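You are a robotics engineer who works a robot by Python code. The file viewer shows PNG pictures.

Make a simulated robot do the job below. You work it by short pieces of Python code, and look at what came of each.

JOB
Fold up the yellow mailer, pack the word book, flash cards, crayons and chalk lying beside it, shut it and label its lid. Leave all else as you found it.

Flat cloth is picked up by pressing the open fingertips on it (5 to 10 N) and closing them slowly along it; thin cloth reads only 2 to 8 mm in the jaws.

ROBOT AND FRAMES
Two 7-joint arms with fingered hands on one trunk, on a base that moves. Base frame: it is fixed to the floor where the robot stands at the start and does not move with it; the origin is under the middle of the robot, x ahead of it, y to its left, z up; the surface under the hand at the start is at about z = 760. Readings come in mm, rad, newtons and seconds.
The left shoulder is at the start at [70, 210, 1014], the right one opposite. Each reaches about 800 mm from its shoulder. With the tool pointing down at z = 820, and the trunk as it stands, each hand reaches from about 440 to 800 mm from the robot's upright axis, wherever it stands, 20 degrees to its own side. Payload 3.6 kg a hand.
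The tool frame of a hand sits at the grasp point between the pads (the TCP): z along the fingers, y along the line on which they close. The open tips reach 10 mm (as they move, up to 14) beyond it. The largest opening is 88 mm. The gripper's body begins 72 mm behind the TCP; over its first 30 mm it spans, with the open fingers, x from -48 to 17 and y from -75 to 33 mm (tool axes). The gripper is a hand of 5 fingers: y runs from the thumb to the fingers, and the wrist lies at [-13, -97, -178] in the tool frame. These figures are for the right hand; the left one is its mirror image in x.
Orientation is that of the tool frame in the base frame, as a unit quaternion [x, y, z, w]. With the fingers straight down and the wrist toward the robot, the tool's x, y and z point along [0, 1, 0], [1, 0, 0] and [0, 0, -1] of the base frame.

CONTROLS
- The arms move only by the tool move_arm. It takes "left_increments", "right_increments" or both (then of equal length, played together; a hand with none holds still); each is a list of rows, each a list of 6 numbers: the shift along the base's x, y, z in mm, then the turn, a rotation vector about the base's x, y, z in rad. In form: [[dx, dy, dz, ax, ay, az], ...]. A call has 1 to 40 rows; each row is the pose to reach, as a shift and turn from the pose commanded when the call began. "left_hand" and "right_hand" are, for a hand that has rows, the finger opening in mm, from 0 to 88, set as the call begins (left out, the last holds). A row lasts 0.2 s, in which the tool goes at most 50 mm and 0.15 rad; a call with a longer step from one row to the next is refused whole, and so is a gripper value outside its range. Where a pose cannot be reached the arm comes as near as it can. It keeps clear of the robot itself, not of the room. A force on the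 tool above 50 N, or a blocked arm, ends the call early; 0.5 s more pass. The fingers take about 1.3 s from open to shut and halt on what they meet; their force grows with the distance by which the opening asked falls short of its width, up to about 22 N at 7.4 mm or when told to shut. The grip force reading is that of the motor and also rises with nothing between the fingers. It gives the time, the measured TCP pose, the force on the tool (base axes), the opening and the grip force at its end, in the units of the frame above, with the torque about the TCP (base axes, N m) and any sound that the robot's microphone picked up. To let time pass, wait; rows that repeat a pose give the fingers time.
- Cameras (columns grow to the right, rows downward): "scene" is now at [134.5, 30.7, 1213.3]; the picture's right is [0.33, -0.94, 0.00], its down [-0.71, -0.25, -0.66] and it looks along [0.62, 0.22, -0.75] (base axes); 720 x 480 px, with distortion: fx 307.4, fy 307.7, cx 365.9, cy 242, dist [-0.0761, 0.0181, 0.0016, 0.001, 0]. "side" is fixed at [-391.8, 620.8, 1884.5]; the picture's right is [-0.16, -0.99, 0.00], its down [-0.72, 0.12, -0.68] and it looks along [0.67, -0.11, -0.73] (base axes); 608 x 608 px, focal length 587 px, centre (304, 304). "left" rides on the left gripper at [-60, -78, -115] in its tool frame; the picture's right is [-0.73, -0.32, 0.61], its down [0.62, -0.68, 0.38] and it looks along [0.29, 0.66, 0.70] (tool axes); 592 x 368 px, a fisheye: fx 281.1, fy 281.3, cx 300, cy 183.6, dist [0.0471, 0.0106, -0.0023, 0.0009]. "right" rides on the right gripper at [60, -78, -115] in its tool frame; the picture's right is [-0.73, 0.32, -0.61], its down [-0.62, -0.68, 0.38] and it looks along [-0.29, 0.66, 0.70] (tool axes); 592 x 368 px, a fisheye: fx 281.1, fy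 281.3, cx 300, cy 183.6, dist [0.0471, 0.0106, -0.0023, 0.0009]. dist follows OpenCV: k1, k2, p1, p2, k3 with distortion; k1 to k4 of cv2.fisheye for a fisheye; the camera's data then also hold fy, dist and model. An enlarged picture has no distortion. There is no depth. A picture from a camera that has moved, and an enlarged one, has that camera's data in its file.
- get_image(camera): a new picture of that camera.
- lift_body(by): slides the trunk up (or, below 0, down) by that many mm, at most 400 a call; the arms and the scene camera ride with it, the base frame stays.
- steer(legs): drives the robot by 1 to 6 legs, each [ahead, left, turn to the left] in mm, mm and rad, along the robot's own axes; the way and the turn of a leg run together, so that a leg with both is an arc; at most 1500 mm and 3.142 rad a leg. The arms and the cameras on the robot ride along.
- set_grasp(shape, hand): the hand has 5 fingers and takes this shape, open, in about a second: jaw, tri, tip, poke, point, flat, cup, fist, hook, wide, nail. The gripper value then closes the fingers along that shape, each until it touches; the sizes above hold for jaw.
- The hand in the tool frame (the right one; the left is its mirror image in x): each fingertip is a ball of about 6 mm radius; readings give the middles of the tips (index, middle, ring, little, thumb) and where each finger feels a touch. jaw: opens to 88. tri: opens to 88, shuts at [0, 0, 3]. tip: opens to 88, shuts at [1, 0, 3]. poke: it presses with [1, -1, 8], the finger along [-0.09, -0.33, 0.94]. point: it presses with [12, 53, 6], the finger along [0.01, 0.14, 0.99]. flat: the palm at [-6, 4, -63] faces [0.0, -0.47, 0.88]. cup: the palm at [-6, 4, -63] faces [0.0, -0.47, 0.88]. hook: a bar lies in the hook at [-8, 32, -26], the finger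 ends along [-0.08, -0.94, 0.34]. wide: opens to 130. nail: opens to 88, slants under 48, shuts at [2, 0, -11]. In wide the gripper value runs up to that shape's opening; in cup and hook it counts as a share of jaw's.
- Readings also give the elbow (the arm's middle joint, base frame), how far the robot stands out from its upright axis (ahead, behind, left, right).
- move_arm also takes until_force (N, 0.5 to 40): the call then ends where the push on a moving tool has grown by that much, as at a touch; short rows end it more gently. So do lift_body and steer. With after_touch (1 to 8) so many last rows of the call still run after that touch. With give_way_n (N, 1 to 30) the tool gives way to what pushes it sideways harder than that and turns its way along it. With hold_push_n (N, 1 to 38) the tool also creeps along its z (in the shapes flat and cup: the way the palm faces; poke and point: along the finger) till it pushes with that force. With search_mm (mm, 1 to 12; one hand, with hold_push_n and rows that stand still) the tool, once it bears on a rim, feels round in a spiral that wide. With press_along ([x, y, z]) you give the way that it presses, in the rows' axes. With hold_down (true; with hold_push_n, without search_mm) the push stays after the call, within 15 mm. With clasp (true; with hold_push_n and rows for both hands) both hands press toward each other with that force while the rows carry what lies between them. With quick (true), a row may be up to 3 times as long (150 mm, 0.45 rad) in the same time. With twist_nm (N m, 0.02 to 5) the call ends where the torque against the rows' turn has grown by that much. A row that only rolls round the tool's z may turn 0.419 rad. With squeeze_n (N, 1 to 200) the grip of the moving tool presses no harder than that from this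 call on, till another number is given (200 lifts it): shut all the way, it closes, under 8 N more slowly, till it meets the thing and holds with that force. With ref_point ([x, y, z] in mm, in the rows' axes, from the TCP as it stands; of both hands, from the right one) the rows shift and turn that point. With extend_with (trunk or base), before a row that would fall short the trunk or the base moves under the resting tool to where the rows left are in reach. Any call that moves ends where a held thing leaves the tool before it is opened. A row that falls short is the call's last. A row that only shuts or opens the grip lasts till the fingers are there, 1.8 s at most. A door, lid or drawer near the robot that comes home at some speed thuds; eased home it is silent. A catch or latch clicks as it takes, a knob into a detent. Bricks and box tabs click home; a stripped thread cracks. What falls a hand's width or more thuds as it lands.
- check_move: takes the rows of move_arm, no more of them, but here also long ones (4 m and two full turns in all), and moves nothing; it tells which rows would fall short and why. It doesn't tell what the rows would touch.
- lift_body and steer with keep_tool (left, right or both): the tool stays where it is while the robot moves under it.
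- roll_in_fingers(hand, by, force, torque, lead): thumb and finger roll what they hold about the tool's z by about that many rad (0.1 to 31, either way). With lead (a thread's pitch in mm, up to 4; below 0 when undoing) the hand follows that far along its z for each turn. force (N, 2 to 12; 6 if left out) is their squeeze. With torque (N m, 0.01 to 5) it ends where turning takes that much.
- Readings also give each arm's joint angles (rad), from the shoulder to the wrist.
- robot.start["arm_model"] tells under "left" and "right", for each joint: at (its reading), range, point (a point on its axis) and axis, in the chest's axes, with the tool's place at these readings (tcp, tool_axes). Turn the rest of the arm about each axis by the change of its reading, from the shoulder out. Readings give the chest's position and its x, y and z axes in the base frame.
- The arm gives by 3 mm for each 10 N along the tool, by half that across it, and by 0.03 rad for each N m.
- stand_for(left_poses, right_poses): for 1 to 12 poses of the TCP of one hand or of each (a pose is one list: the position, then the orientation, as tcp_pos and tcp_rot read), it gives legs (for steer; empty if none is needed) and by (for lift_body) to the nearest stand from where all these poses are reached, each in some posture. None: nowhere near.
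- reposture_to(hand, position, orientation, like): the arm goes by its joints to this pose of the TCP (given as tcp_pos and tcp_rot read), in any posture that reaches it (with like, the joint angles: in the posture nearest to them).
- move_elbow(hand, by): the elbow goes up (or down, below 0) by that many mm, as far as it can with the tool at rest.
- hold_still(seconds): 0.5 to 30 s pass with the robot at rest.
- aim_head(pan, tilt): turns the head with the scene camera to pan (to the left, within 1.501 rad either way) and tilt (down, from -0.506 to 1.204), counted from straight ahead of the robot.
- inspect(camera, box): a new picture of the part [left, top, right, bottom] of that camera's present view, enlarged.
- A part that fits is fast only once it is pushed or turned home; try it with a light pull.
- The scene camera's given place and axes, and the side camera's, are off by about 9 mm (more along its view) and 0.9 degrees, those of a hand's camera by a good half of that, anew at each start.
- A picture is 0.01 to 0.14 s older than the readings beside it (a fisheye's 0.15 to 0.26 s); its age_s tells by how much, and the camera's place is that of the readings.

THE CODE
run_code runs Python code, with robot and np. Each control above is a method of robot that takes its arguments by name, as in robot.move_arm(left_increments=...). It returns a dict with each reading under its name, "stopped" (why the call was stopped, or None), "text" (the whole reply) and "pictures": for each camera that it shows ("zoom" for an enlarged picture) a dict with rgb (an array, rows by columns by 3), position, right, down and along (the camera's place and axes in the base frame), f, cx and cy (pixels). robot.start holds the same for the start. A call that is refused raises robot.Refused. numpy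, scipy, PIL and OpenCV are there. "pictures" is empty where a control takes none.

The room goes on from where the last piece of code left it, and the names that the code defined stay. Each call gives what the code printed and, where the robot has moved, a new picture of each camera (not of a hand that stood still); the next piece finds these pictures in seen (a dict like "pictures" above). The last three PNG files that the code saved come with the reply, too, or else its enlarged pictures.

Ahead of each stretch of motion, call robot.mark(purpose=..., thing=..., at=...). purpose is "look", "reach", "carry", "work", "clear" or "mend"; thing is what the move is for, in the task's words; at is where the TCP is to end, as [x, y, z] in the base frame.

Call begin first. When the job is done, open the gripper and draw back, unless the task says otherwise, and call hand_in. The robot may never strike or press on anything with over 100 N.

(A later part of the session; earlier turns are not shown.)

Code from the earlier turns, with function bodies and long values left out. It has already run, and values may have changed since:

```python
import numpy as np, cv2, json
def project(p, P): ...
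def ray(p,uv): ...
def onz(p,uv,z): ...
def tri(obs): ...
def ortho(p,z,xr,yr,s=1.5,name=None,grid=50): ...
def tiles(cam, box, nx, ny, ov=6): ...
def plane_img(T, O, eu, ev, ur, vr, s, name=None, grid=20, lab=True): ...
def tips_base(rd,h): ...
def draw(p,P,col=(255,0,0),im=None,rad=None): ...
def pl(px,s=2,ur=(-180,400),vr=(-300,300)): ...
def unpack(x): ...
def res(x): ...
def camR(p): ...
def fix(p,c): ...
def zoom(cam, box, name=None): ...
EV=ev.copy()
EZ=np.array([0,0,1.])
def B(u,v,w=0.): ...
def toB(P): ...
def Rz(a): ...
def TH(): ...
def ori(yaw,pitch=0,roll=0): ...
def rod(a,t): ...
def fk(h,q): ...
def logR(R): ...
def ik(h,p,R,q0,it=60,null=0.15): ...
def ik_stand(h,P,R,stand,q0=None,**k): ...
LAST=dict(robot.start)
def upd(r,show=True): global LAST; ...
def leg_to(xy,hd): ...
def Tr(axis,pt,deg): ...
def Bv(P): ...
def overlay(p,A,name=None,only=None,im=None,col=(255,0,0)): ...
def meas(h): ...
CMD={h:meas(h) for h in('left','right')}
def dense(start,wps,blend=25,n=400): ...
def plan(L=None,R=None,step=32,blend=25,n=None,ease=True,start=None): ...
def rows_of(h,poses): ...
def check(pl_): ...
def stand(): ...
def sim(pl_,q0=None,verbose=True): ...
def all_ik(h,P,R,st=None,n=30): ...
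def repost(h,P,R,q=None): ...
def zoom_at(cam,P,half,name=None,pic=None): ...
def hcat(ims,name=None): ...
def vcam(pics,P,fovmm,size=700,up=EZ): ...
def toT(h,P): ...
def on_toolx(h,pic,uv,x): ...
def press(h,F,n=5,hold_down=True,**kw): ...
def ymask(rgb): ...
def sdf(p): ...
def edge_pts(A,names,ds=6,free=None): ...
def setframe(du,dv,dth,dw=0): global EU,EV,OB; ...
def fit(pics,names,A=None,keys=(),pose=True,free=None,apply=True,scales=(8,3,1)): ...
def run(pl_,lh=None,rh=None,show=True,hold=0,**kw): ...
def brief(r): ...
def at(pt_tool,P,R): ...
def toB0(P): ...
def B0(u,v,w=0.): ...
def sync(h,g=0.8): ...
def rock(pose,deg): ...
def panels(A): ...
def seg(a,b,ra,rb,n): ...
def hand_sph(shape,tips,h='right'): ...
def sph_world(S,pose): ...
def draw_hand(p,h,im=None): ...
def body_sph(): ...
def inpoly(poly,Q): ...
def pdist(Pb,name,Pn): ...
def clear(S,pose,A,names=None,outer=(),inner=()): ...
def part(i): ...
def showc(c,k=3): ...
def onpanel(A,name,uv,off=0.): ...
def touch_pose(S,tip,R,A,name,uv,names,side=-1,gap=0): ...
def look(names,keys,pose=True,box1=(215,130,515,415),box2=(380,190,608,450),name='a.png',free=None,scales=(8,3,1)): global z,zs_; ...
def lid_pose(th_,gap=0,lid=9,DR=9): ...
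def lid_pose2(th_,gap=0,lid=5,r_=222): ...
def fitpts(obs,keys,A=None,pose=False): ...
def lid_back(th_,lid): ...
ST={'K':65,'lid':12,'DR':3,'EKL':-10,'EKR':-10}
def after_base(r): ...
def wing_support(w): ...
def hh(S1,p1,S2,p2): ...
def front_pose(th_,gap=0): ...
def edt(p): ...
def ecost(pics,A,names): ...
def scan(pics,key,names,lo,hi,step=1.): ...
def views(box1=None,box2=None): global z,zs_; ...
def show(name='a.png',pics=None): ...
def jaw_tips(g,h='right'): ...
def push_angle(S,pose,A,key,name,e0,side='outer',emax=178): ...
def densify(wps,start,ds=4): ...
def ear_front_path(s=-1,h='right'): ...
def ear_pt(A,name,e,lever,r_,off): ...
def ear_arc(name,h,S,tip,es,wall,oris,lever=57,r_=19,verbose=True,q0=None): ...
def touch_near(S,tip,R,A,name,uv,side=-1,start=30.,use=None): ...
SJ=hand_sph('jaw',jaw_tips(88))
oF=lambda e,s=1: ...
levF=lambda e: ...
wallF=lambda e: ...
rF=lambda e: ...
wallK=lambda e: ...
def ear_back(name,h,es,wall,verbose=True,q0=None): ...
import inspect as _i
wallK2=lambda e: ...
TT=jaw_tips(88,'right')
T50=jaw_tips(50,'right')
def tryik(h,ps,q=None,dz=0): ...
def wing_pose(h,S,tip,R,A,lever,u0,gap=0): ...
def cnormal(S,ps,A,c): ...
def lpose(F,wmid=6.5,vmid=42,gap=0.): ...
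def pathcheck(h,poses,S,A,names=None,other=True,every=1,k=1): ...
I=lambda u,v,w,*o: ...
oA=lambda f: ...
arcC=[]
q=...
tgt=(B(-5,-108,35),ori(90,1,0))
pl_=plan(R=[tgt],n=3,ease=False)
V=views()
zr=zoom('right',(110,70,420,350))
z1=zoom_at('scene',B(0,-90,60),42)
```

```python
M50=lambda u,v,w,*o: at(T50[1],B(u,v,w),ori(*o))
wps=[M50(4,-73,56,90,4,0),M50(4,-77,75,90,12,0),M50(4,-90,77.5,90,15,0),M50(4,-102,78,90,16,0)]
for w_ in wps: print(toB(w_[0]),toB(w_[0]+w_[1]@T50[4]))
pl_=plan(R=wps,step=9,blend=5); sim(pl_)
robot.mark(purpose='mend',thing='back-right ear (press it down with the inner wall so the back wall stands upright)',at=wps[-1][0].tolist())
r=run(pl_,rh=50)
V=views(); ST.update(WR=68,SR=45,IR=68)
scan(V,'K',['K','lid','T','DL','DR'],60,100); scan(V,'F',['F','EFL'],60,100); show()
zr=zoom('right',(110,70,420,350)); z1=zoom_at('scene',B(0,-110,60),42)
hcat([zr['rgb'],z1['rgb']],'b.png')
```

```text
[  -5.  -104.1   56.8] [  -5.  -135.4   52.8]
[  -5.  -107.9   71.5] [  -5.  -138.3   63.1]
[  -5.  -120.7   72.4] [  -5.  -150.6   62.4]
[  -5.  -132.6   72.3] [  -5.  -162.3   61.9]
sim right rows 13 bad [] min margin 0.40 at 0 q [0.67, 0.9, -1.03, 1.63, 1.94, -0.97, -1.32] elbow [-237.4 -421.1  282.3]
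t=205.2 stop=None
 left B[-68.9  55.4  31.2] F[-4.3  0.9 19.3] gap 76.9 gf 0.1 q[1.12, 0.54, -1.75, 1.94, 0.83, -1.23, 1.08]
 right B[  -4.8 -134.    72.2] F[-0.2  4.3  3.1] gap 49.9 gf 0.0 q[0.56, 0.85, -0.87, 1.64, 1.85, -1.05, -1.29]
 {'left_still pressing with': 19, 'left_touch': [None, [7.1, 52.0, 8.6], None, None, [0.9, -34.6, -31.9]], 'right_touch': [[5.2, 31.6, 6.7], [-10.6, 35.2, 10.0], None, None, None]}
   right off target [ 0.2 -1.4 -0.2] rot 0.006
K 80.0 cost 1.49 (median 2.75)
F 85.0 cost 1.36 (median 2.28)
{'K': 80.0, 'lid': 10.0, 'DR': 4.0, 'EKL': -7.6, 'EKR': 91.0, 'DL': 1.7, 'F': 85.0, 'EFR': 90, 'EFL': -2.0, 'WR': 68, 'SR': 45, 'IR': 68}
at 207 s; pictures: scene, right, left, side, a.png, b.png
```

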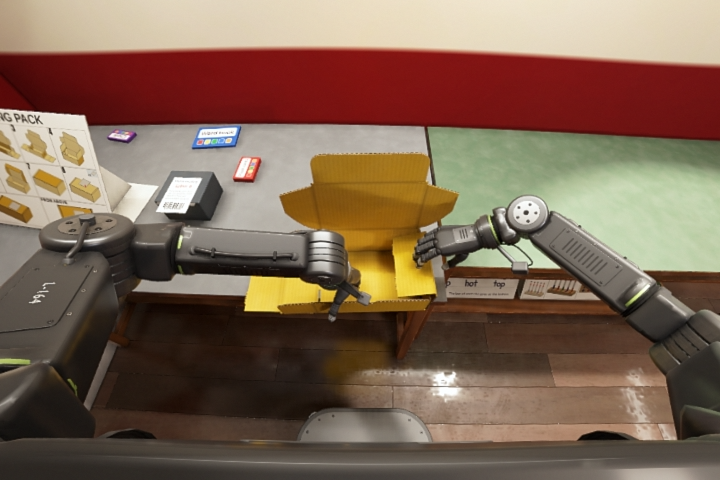

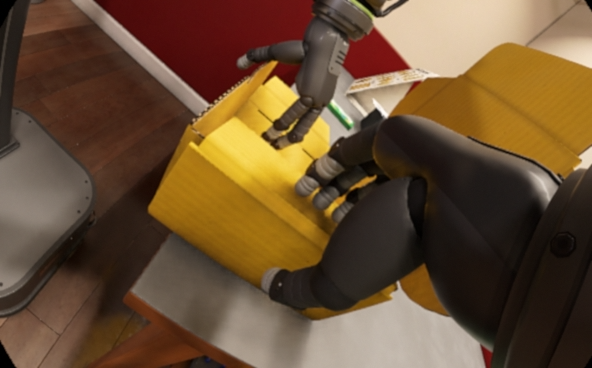

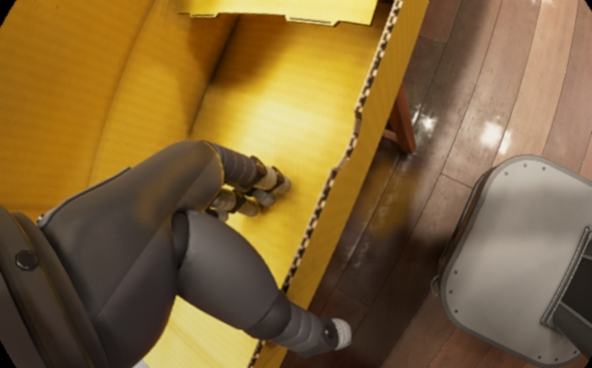

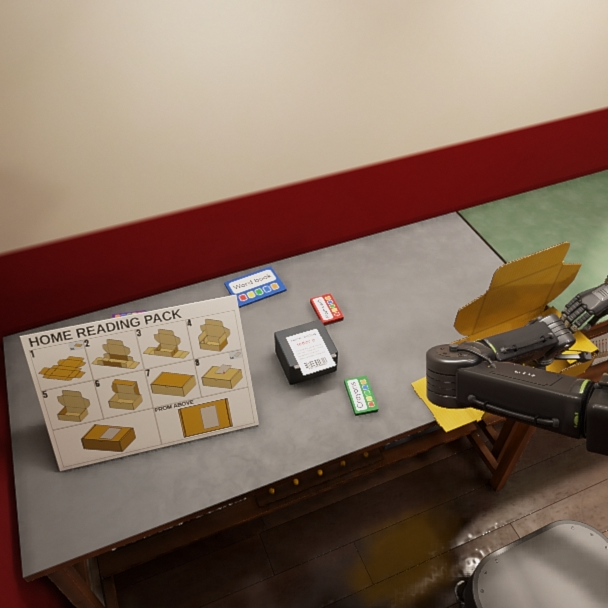

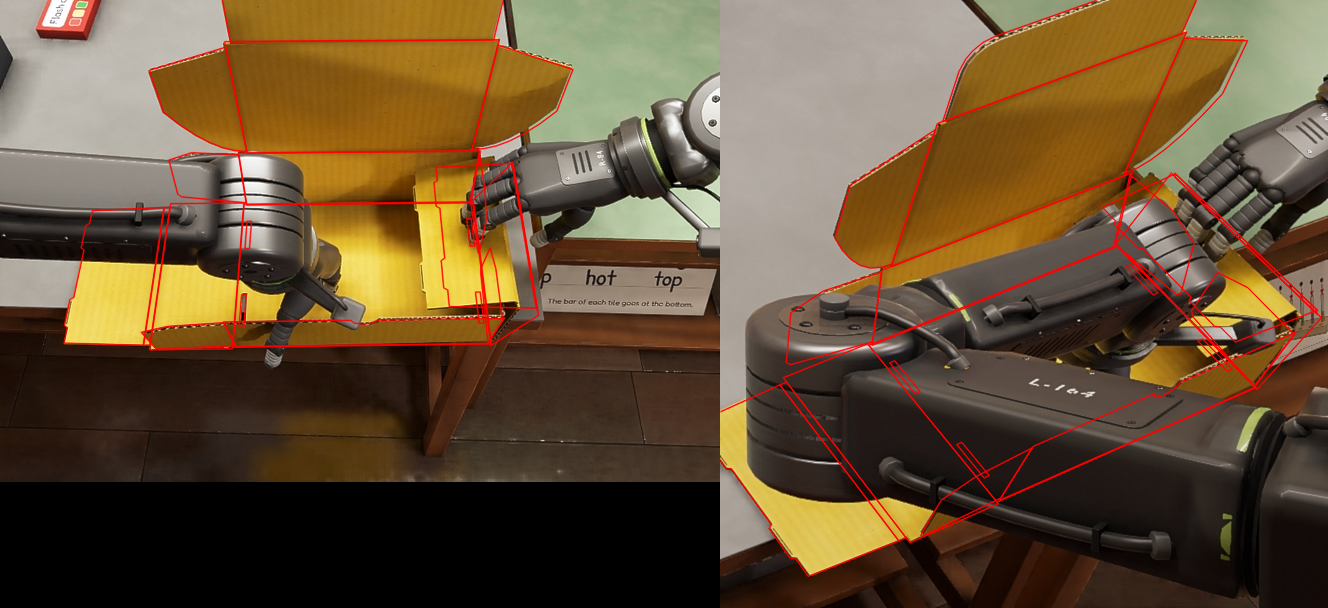

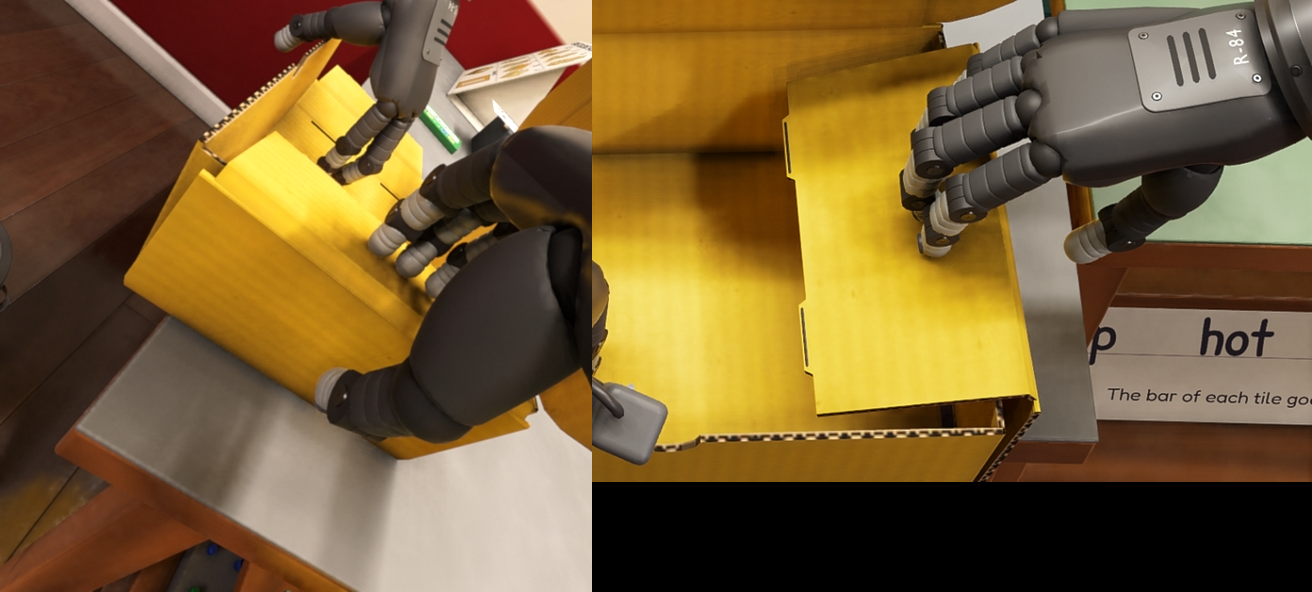

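```python
obs=[(z1,(448,411),'WR',(-78,-194)),(z1,(440,396),'IR',(-73.5,-200)),(z1,(226,414),'IR',(-70.5,-272.8)),(z1,(196,82),'IR',(70.5,-272.8)),(zr,(203,171),'WR',(-78,-194)),(zr,(245,147),'IR',(-70.5,-272.8)),(zr,(125,285),'WR',(-78,-118.5))]
x=fitpts(obs,['WR','SR','IR'])
ST.update(WR=x[0],SR=x[1],IR=x[2])
za=zoom_at('scene',B(-76,-122,75),14); zb=zoom_at('scene',B(80,-120,75),14)
zc=zoom('right',(170,115,250,185))
print(toB(onpanel(ST,'IR',(0,-200))[0]),toB(onpanel(ST,'IR',(0,-272.8))[0]), toB(onpanel(ST,'EKR',(146.5,-162.5))[0]))
hcat([za['rgb'],zb['rgb'],zc['rgb']],'a.png'); hcat([overlay(za,ST),overlay(zb,ST),overlay(zc,ST)],'b.png')
print(LAST['text'])
```

```text
[82.3, 37.5, 81.3] [4.6 3.5 6.1 7.9 0.6 9.8 3.2]
[   0.  -125.9   78.6] [ -0.  -58.   52.3] [  42.6 -114.1   76.3]
clock: 205.2
left_tcp_pos: [288.0, 1.5, 793.4]
left_tcp_rot: [0.762, 0.615, -0.127, -0.159]
left_force: [-4.4, -0.3, 19.3]
left_still pressing with: 19
left_ft_torque: [-0.08, -0.74, -0.03]
left_finger_gap: 76.9
left_grip_force: 0.1
left_shape: jaw
left_fingertips: [[-5.4, 49.3, 2.1], [9.4, 50.1, 2.7], [22.9, 50.2, 0.4], [36.4, 47.2, -15.5], [-0.8, -46.2, 0.3]]
left_touch: [-, [7.1, 52.0, 8.6], -, -, [0.9, -34.6, -31.9]]
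left_joint angles: [1.115, 0.538, -1.754, 1.936, 0.829, -1.229, 1.079]
left_elbow: [158.1, 275.3, 1074.9]
right_tcp_pos: [402.1, -162.8, 834.4]
right_tcp_rot: [-0.139, 0.98, 0.14, -0.021]
right_force: [-1.4, 4.1, 3.1]
right_ft_torque: [0.12, -0.01, 0.01]
right_finger_gap: 49.9
right_grip_force: 0.0
right_shape: jaw
right_fingertips: [[4.6, 33.6, 3.7], [-10.5, 34.8, 3.2], [-23.7, 30.8, 0.1], [-36.1, 28.6, -10.0], [-1.6, -28.1, 1.8]]
right_touch: [[5.2, 31.6, 6.7], [-10.6, 35.2, 10.0], -, -, -]
right_joint angles: [0.564, 0.846, -0.873, 1.637, 1.85, -1.052, -1.29]
right_elbow: [247.0, -497.7, 1024.3]
right joints allow a turn about the tool's z of: [1.92, -2.269]
trunk travel left (down, up): [-736.0, 204.0]
robot x, y, heading: [-61.5, -138.7, 0.268]
stands out: [503.0, 267.0, 406.0, 503.0]
chest position: [-61.0, -139.0, 1201.4]
chest axes: [[0.9653, 0.2613, 0.0003], [-0.2613, 0.9653, 0.0], [-0.0003, -0.0001, 1.0]]
head pan, tilt: [-0.002, 1.0]
at 210 s; pictures: none, as the robot has not moved
```

View /tmp/a.png

```text
The path /tmp/a.png does not exist. Please provide a valid path.
```

```python
import os
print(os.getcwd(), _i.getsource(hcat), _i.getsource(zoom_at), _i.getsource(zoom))
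hcat([za['rgb'],zc['rgb']],'c.png'); hcat([zb['rgb'],overlay(za,ST)],'d.png')
```

```text
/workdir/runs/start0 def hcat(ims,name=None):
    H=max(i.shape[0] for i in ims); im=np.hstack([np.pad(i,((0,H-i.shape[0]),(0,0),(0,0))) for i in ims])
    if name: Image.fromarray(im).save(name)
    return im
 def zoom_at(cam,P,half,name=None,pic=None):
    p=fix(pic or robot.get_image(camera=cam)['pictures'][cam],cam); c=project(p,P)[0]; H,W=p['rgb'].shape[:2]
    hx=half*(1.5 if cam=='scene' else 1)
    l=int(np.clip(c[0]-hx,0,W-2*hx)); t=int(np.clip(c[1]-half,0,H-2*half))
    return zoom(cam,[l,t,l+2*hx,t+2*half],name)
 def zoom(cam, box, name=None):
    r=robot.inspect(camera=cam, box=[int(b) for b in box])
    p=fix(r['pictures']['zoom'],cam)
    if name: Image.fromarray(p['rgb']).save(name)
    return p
at 210 s; pictures: c.png, d.png
```

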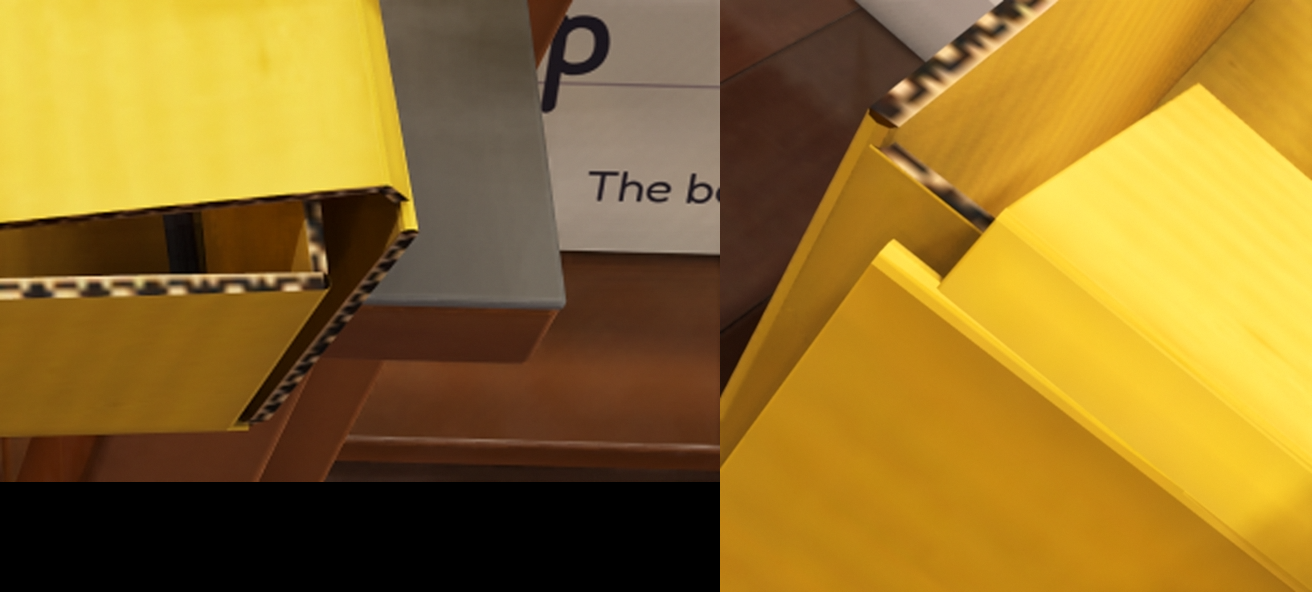

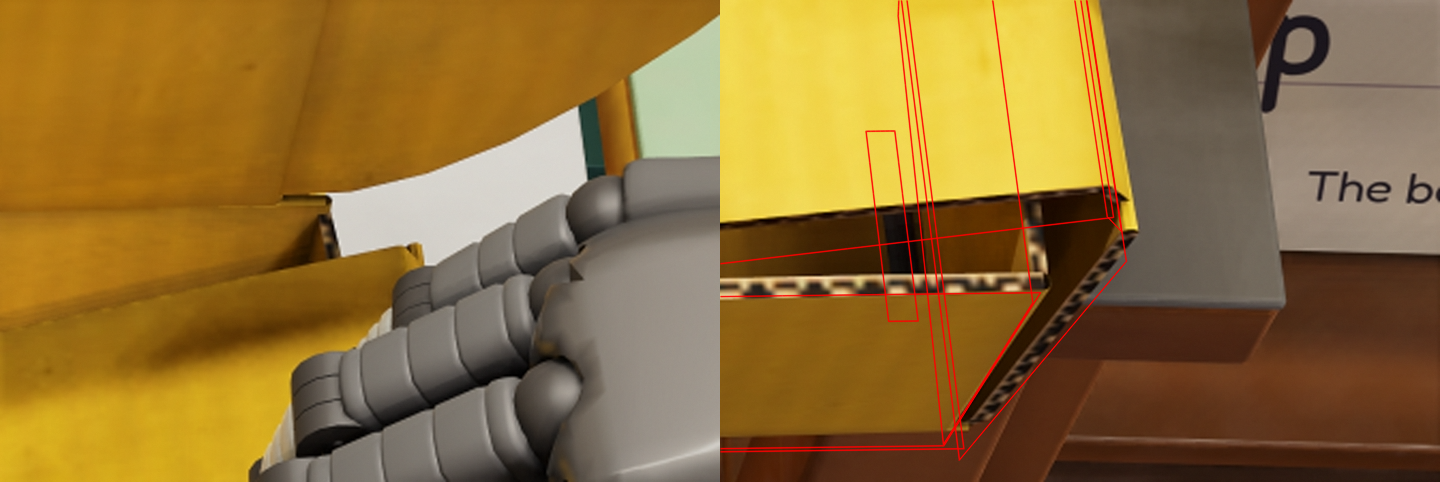

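```python
wps=[M50(4,-104,85,90,16,0),M50(4,-117,84.5,90,16,0)]
pl_=plan(R=wps,n=5,blend=3,ease=False)
robot.mark(purpose='mend',thing='back-right ear (press it down with the inner wall)',at=wps[-1][0].tolist())
r=run(pl_,rh=50)
c=CMD['right']; pl_={'right':[(c[0]-EV*d,c[1]) for d in (0,0,1,2,4,6,8,8)]}
r=run(pl_,hold_push_n=15,press_along=[0,0,-1])
V=views(); ST.update(WR=68,SR=45,IR=68)
scan(V,'K',['K','lid','T','DL','DR'],60,100); scan(V,'F',['F','EFL'],60,100); show('e.png')
zr=zoom('right',(110,70,420,350)); z1=zoom_at('scene',B(0,-110,60),42)
hcat([zr['rgb'],z1['rgb']],'f.png')
```

```text
t=211.3 stop=None
 left B[-68.7  55.   31. ] F[-3.5  0.4 17.6] gap 76.2 gf 0.0 q[1.12, 0.54, -1.75, 1.94, 0.83, -1.23, 1.08]
 right B[  -5.5 -149.9   79.2] F[ 0.7 -0.3  3.2] gap 45.5 gf 0.0 q[0.56, 0.88, -0.85, 1.64, 1.88, -1.07, -1.31]
 {'left_still pressing with': 19, 'left_touch': [None, [7.4, 51.7, 9.2], None, None, [1.3, -35.0, -31.9]], 'right_touch': [None, [-9.0, 29.8, 10.2], None, None, None]}
   right off target [-0.5 -2.2  0.3] rot 0.005
t=213.7 stop=None
 left B[-69.4  55.6  31.3] F[-1.5 -0.4 18.3] gap 78.3 gf 0.1 q[1.12, 0.54, -1.75, 1.93, 0.83, -1.23, 1.08]
 right B[  -5.5 -154.9   76.7] F[-1.9  3.1 13.7] gap 50.1 gf 0.1 q[0.54, 0.88, -0.83, 1.62, 1.91, -1.09, -1.36]
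 {'left_still pressing with': 19, 'left_touch': [None, [7.1, 53.2, 9.0], None, None, [0.9, -35.0, -31.8]], 'right_touch': [[8.5, 34.4, 9.4], [-7.9, 37.4, 9.5], None, None, None]}
   right off target [-0.5  0.8 -2.2] rot 0.019
K 81.0 cost 1.47 (median 2.77)
F 85.0 cost 1.42 (median 2.36)
{'K': 81.0, 'lid': 10.0, 'DR': 4.0, 'EKL': -7.6, 'EKR': 91.0, 'DL': 1.7, 'F': 85.0, 'EFR': 90, 'EFL': -2.0, 'WR': 68, 'SR': 45, 'IR': 68}
at 215 s; pictures: scene, right, side, e.png, f.png
```

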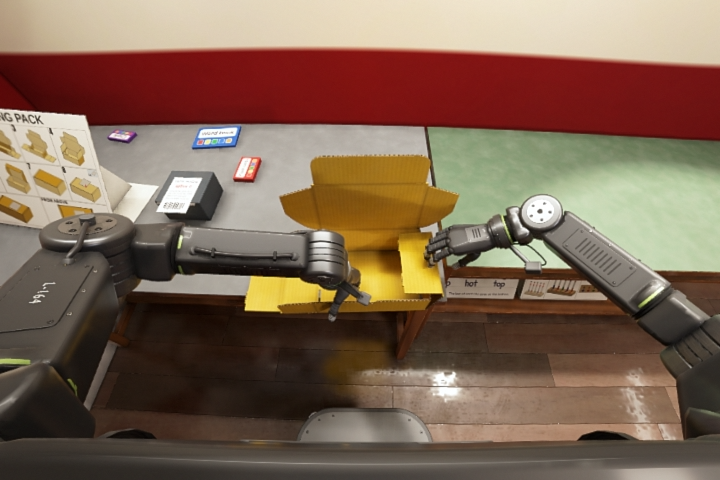

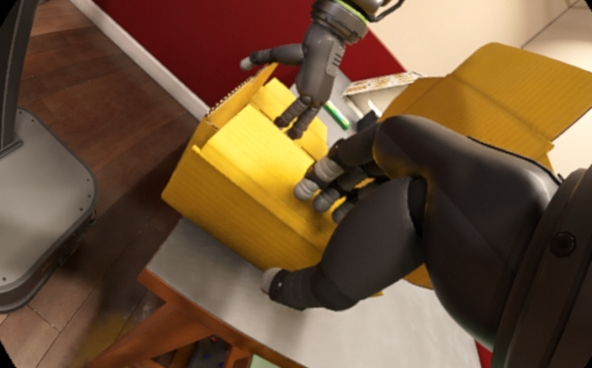

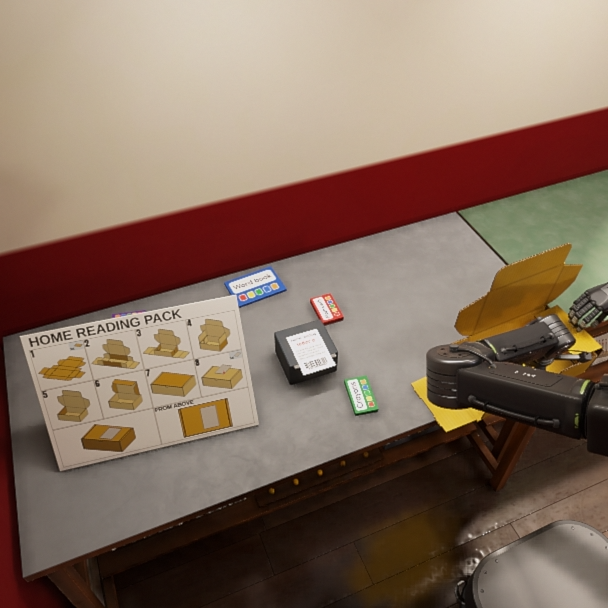

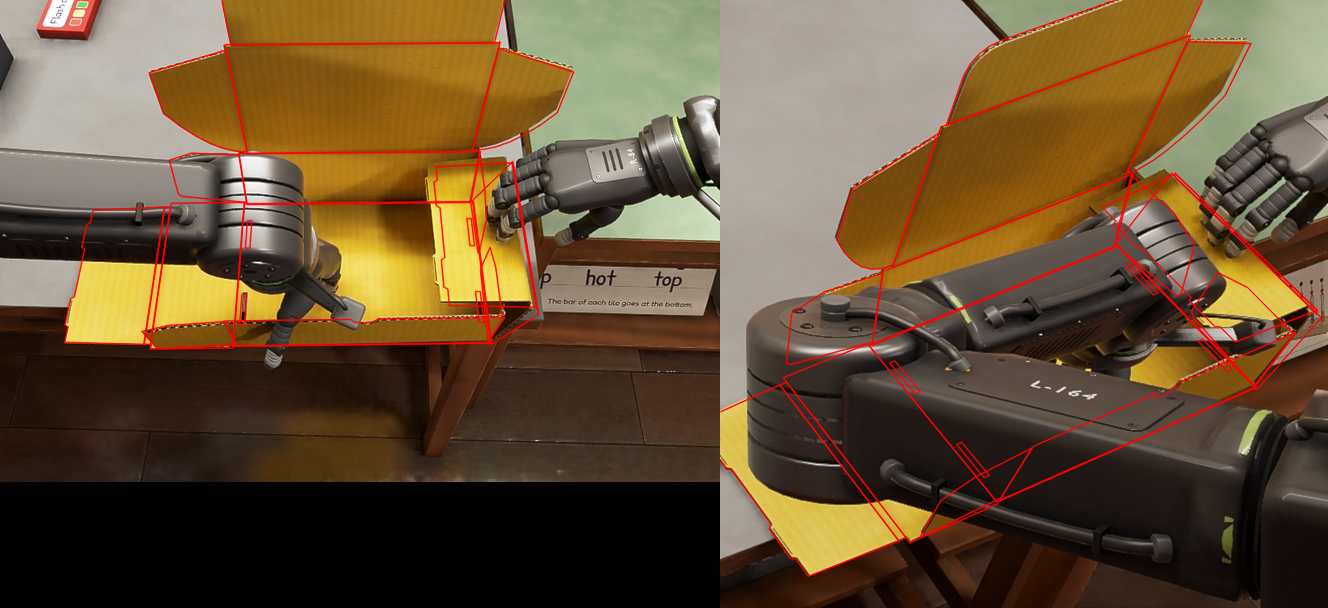

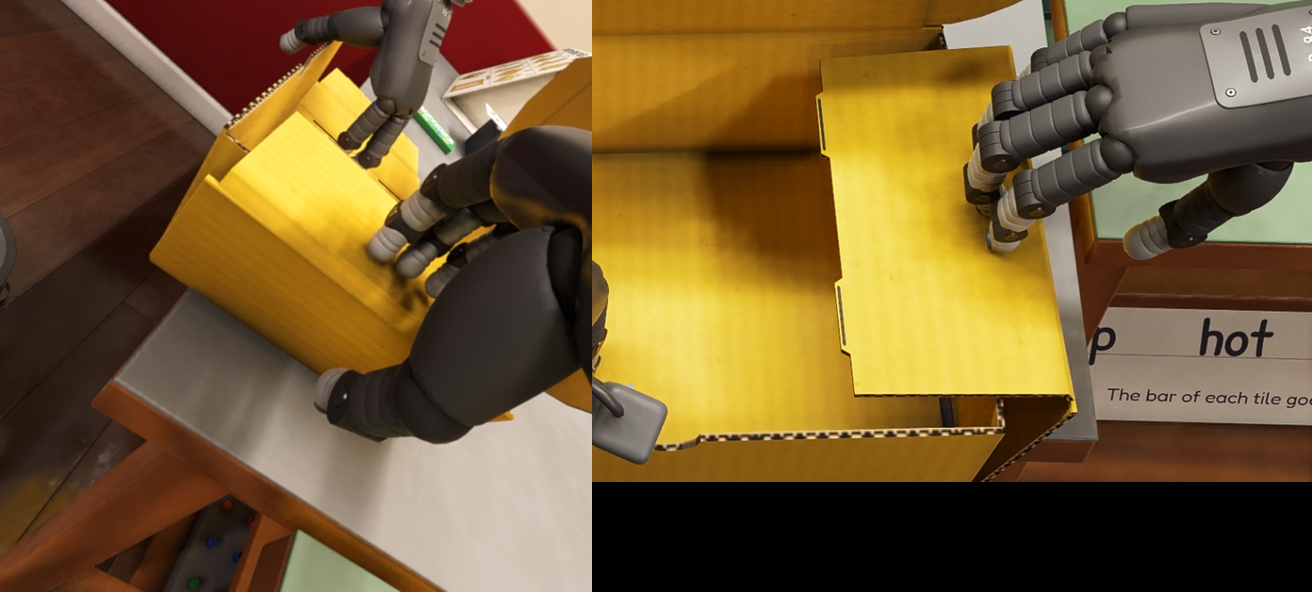

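```python
c=CMD['right']; pl_={'right':[(c[0]+EV*d,c[1]) for d in (2,6,10,14,16,14,10,6,2,-1,-1)]}
robot.mark(purpose='mend',thing='back-right ear (rock it down with the inner wall)',at=c[0].tolist())
r=run(pl_,hold_push_n=22,press_along=[0,0,-1])
V=views()
scan(V,'K',['K','lid','T','DL','DR'],60,100); scan(V,'F',['F','EFL'],60,100); show('g.png')
```

```text
t=218.2 stop=None
 left B[-69.2  56.7  28.6] F[-1.6 -0.8 17.8] gap 79.7 gf 0.0 q[1.12, 0.54, -1.75, 1.93, 0.83, -1.23, 1.08]
 right B[  -6.3 -157.    72.9] F[-0.9  4.  18.8] gap 51.7 gf 0.0 q[0.53, 0.88, -0.82, 1.61, 1.91, -1.09, -1.38]
 {'left_still pressing with': 19, 'left_touch': [None, [7.9, 51.7, 8.9], None, None, None], 'right_touch': [[7.0, 35.1, 7.7], [-9.2, 39.6, 10.1], [-25.6, 30.7, 5.9], None, None]}
   right off target [-1.3 -0.4  0.7] rot 0.027
K 85.0 cost 1.28 (median 2.80)
F 87.0 cost 1.43 (median 2.29)
{'K': 85.0, 'lid': 10.0, 'DR': 4.0, 'EKL': -7.6, 'EKR': 91.0, 'DL': 1.7, 'F': 87.0, 'EFR': 90, 'EFL': -2.0, 'WR': 68, 'SR': 45, 'IR': 68}
at 219 s; pictures: scene, right, left, side, g.png
```

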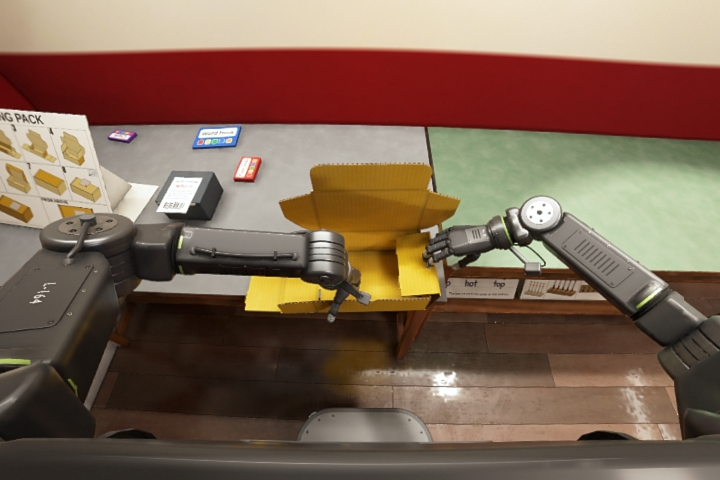

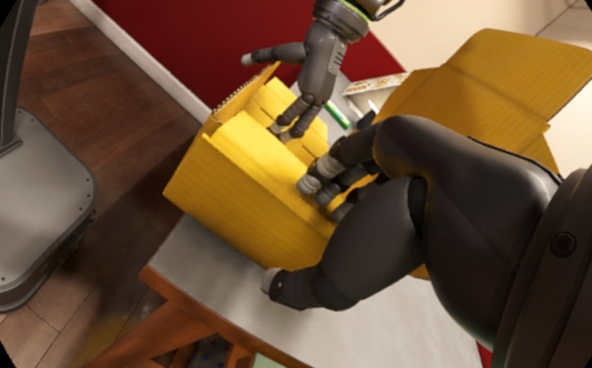

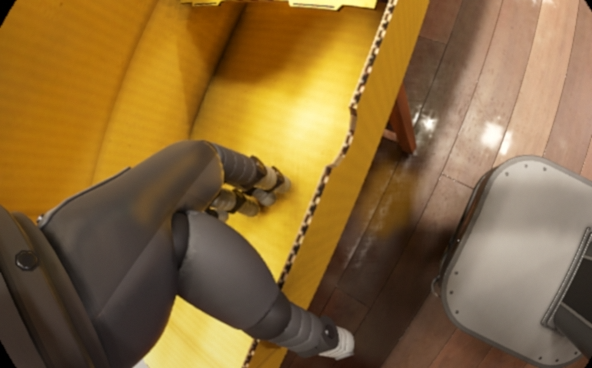

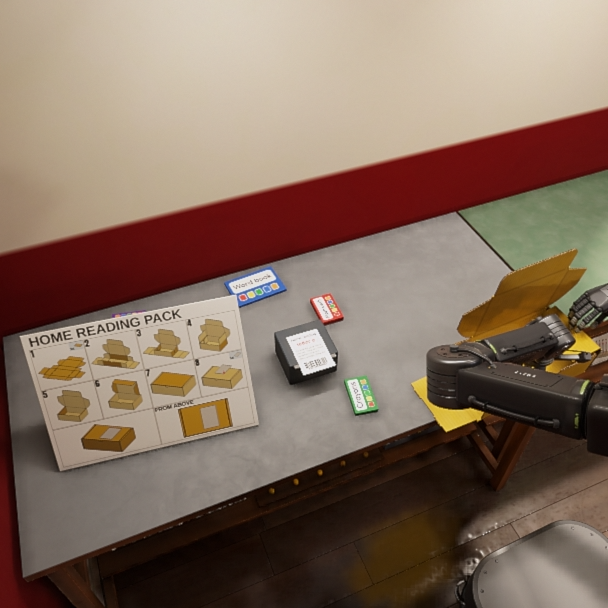

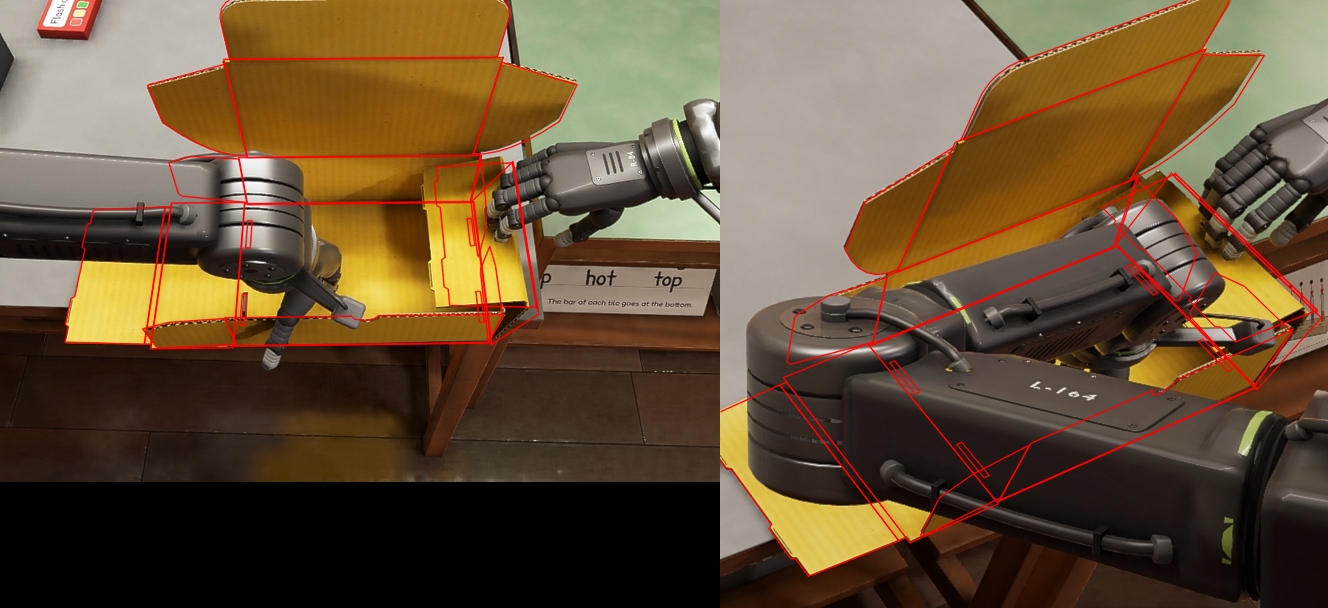

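```python
c=CMD['right']; pl_={'right':[(c[0]+EV*d,c[1]) for d in (2,6,10,14,18,20,20)]}
robot.mark(purpose='work',thing='right side wall of the mailer (bring its spine over the ears)',at=pl_['right'][-1][0].tolist())
r=run(pl_,hold_push_n=19,press_along=[0,0,-1])
V=views()
scan(V,'K',['K','lid','T','DL','DR'],60,100); scan(V,'F',['F','EFL'],60,100)
za=zoom_at('scene',B(-60,-108,70),20); zr=zoom('right',(110,70,420,350))
hcat([zr['rgb'],za['rgb']],'h.png'); print(tips_base(LAST,'right'))
```

```text
t=220.8 stop=None
 left B[-68.5  55.3  29.9] F[-1.8 -0.5 18.5] gap 79.7 gf 0.2 q[1.12, 0.54, -1.75, 1.93, 0.83, -1.23, 1.08]
 right B[  -5.5 -140.    75.1] F[ 0.1 -1.3 14.8] gap 44.1 gf 0.0 q[0.55, 0.85, -0.84, 1.64, 1.86, -1.06, -1.31]
 {'left_still pressing with': 19, 'left_touch': [None, [7.3, 51.5, 8.8], None, None, None], 'right_touch': [None, [-8.3, 26.0, 8.3], None, None, None]}
   right off target [-0.5 -3.3  8.8] rot 0.018
K 85.0 cost 1.30 (median 2.80)
F 87.0 cost 1.41 (median 2.30)
[[ 390.2 -141.9  842. ]
 [ 405.2 -140.2  843.2]
 [ 417.7 -133.3  845.9]
 [ 430.8 -135.3  855.5]
 [ 411.9 -193.6  827.4]]
at 222 s; pictures: scene, right, side, h.png
```

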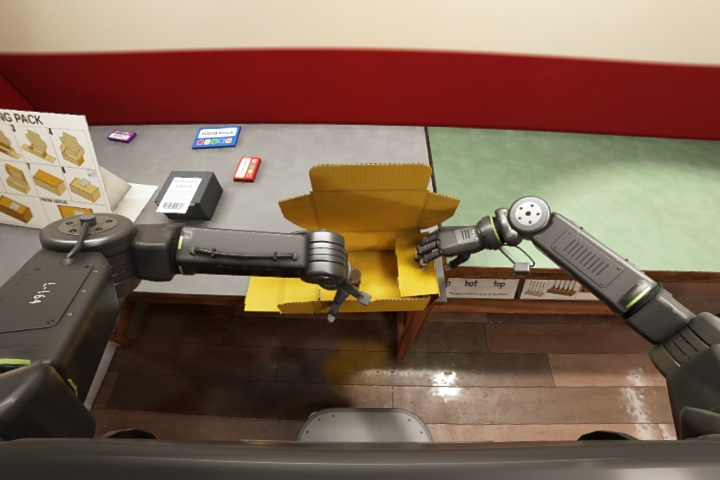

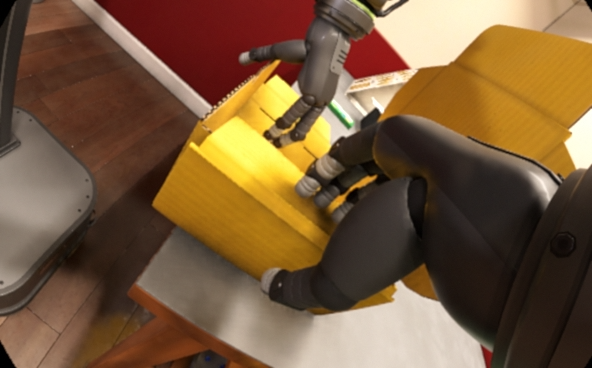

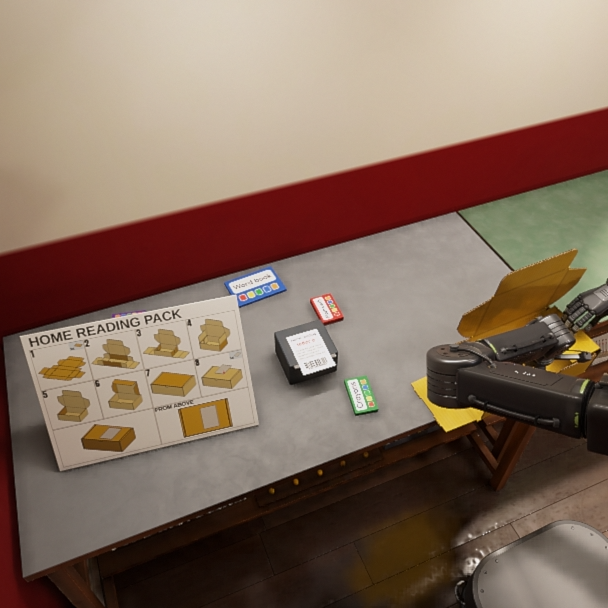

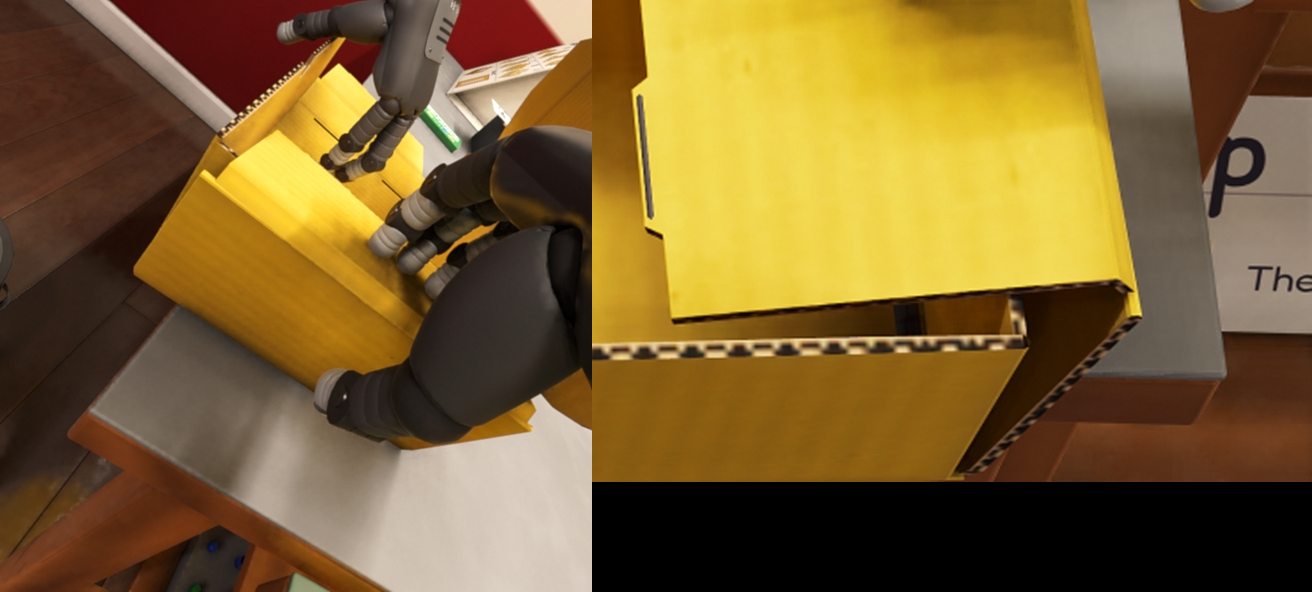

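```python
c=CMD['right']; R2=ori(90,10,0)
tip0=c[0]+c[1]@T50[1]
ps=[]
for k,d in enumerate((3,7,11,14,15,15,15,15,15,15)):
    Rk=ori(90,np.interp(k,[2,8],[16,10]),0); ps.append(at(T50[1],tip0+EV*d,Rk))
pl_={'right':ps}
robot.mark(purpose='work',thing='right inner wall of the mailer (turn it down over the ears)',at=ps[-1][0].tolist())
r=run(pl_,hold_push_n=17,press_along=[0,0,-1])
V=views()
scan(V,'K',['K','lid','T','DL','DR'],60,100); scan(V,'F',['F','EFL'],60,100)
za=zoom_at('scene',B(-60,-108,70),20); zr=zoom('right',(110,70,420,350))
hcat([zr['rgb'],za['rgb']],'i.png'); print(toB(tips_base(LAST,'right')))
```

```text
t=224.8 stop=None
 left B[-68.1  55.5  30. ] F[-3.1  0.5 19.9] gap 80.4 gf 0.1 q[1.11, 0.54, -1.75, 1.93, 0.83, -1.23, 1.08]
 right B[  -6.1 -122.6   67.4] F[-0.1  1.3 14. ] gap 48.7 gf 0.0 q[0.6, 0.82, -0.91, 1.68, 1.7, -1.04, -1.16]
 {'left_still pressing with': 19, 'left_touch': [None, [7.3, 53.4, 9.0], None, None, None], 'right_touch': [[7.2, 32.4, 8.7], [-10.1, 34.1, 9.5], None, None, None]}
   right off target [-1.1 -0.6 -5.2] rot 0.021
K 85.0 cost 1.41 (median 2.80)
F 87.0 cost 1.44 (median 2.29)
[[ -11.   -91.    71.8]
 [   4.2  -87.4   70.1]
 [  17.8  -92.    72.9]
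 [  29.9  -96.6   83. ]
 [  -4.6 -149.8   60.2]]
at 226 s; pictures: scene, right, side, i.png
```

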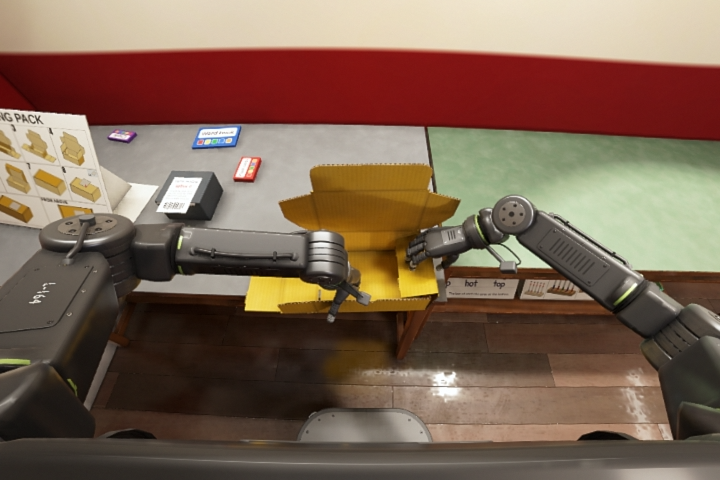

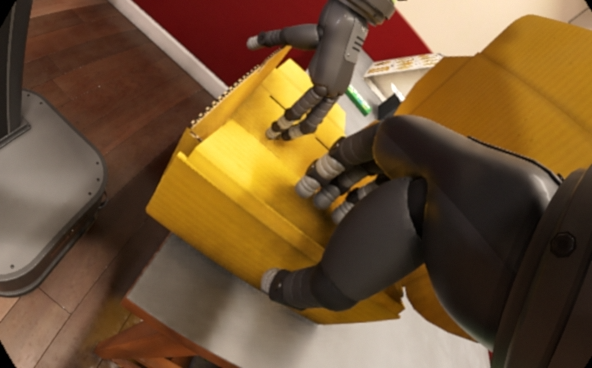

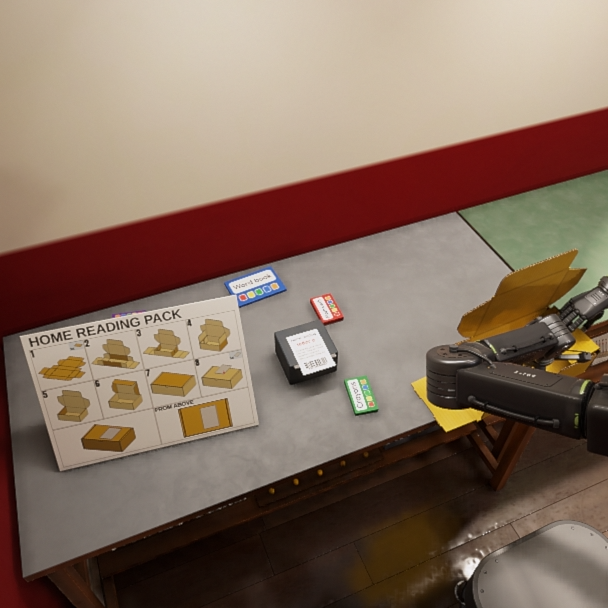

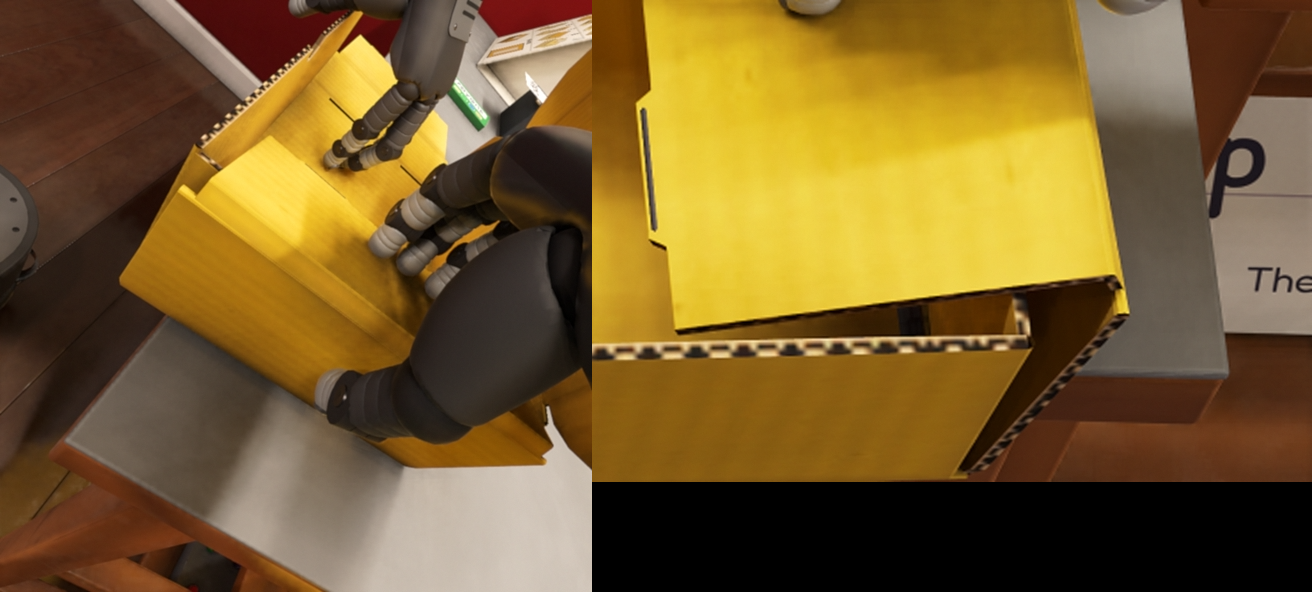

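```python
c=CMD['right']
ps=[(c[0]+EV*d-EZ*e,ori(90,p_,0)) for d,e,p_ in ((2,0,10),(4,1,9),(5,3,8),(5,4,7),(5,4,6),(5,4,6),(5,4,6))]
pl_={'right':ps}
robot.mark(purpose='work',thing='right side wall of the mailer (pinch it shut over the ears)',at=ps[-1][0].tolist())
r=run(pl_,rh=26,hold_push_n=16,press_along=[0,0,-1])
V=views()
scan(V,'K',['K','lid','T','DL','DR'],60,100); scan(V,'F',['F','EFL'],60,100)
za=zoom_at('scene',B(-60,-108,70),20); zr=zoom('right',(110,70,420,350))
hcat([zr['rgb'],za['rgb']],'j.png'); print(toB(tips_base(LAST,'right')))
```

```text
t=228.7 stop=stopped in row 7 (right hand): the held thing left the tool; the commanded pose is now the measured one
 left B[-66.9  57.4  30.7] F[-4.  -0.4 20.9] gap 80.4 gf 0.1 q[1.12, 0.54, -1.75, 1.94, 0.83, -1.23, 1.08]
 right B[  -4.2 -116.7   60. ] F[-0.9  2.3  2.7] gap 40.8 gf 5.3 q[0.62, 0.8, -0.96, 1.69, 1.61, -1.05, -1.08]
 {'left_mean force': [-2.41, -0.81, 20.22], 'left_still pressing with': 19, 'left_touch': [None, [7.9, 52.2, 9.8], None, None, None], 'right_mean force': [-1.07, 2.07, 7.98], 'right_touch': [[5.3, 26.6, 5.8], [-8.6, 29.2, 7.1], [-22.8, 25.5, 3.4], None, None]}
   right off target [0.8 0.3 1.7] rot 0.020
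K 87.0 cost 1.26 (median 2.81)
F 87.0 cost 1.40 (median 2.29)
[[  -8.9  -86.6   60.9]
 [   4.8  -84.9   61.1]
 [  18.5  -87.2   63.7]
 [  30.2  -90.    73.6]
 [  -4.  -133.3   56.1]]
at 230 s; pictures: scene, right, side, j.png
```

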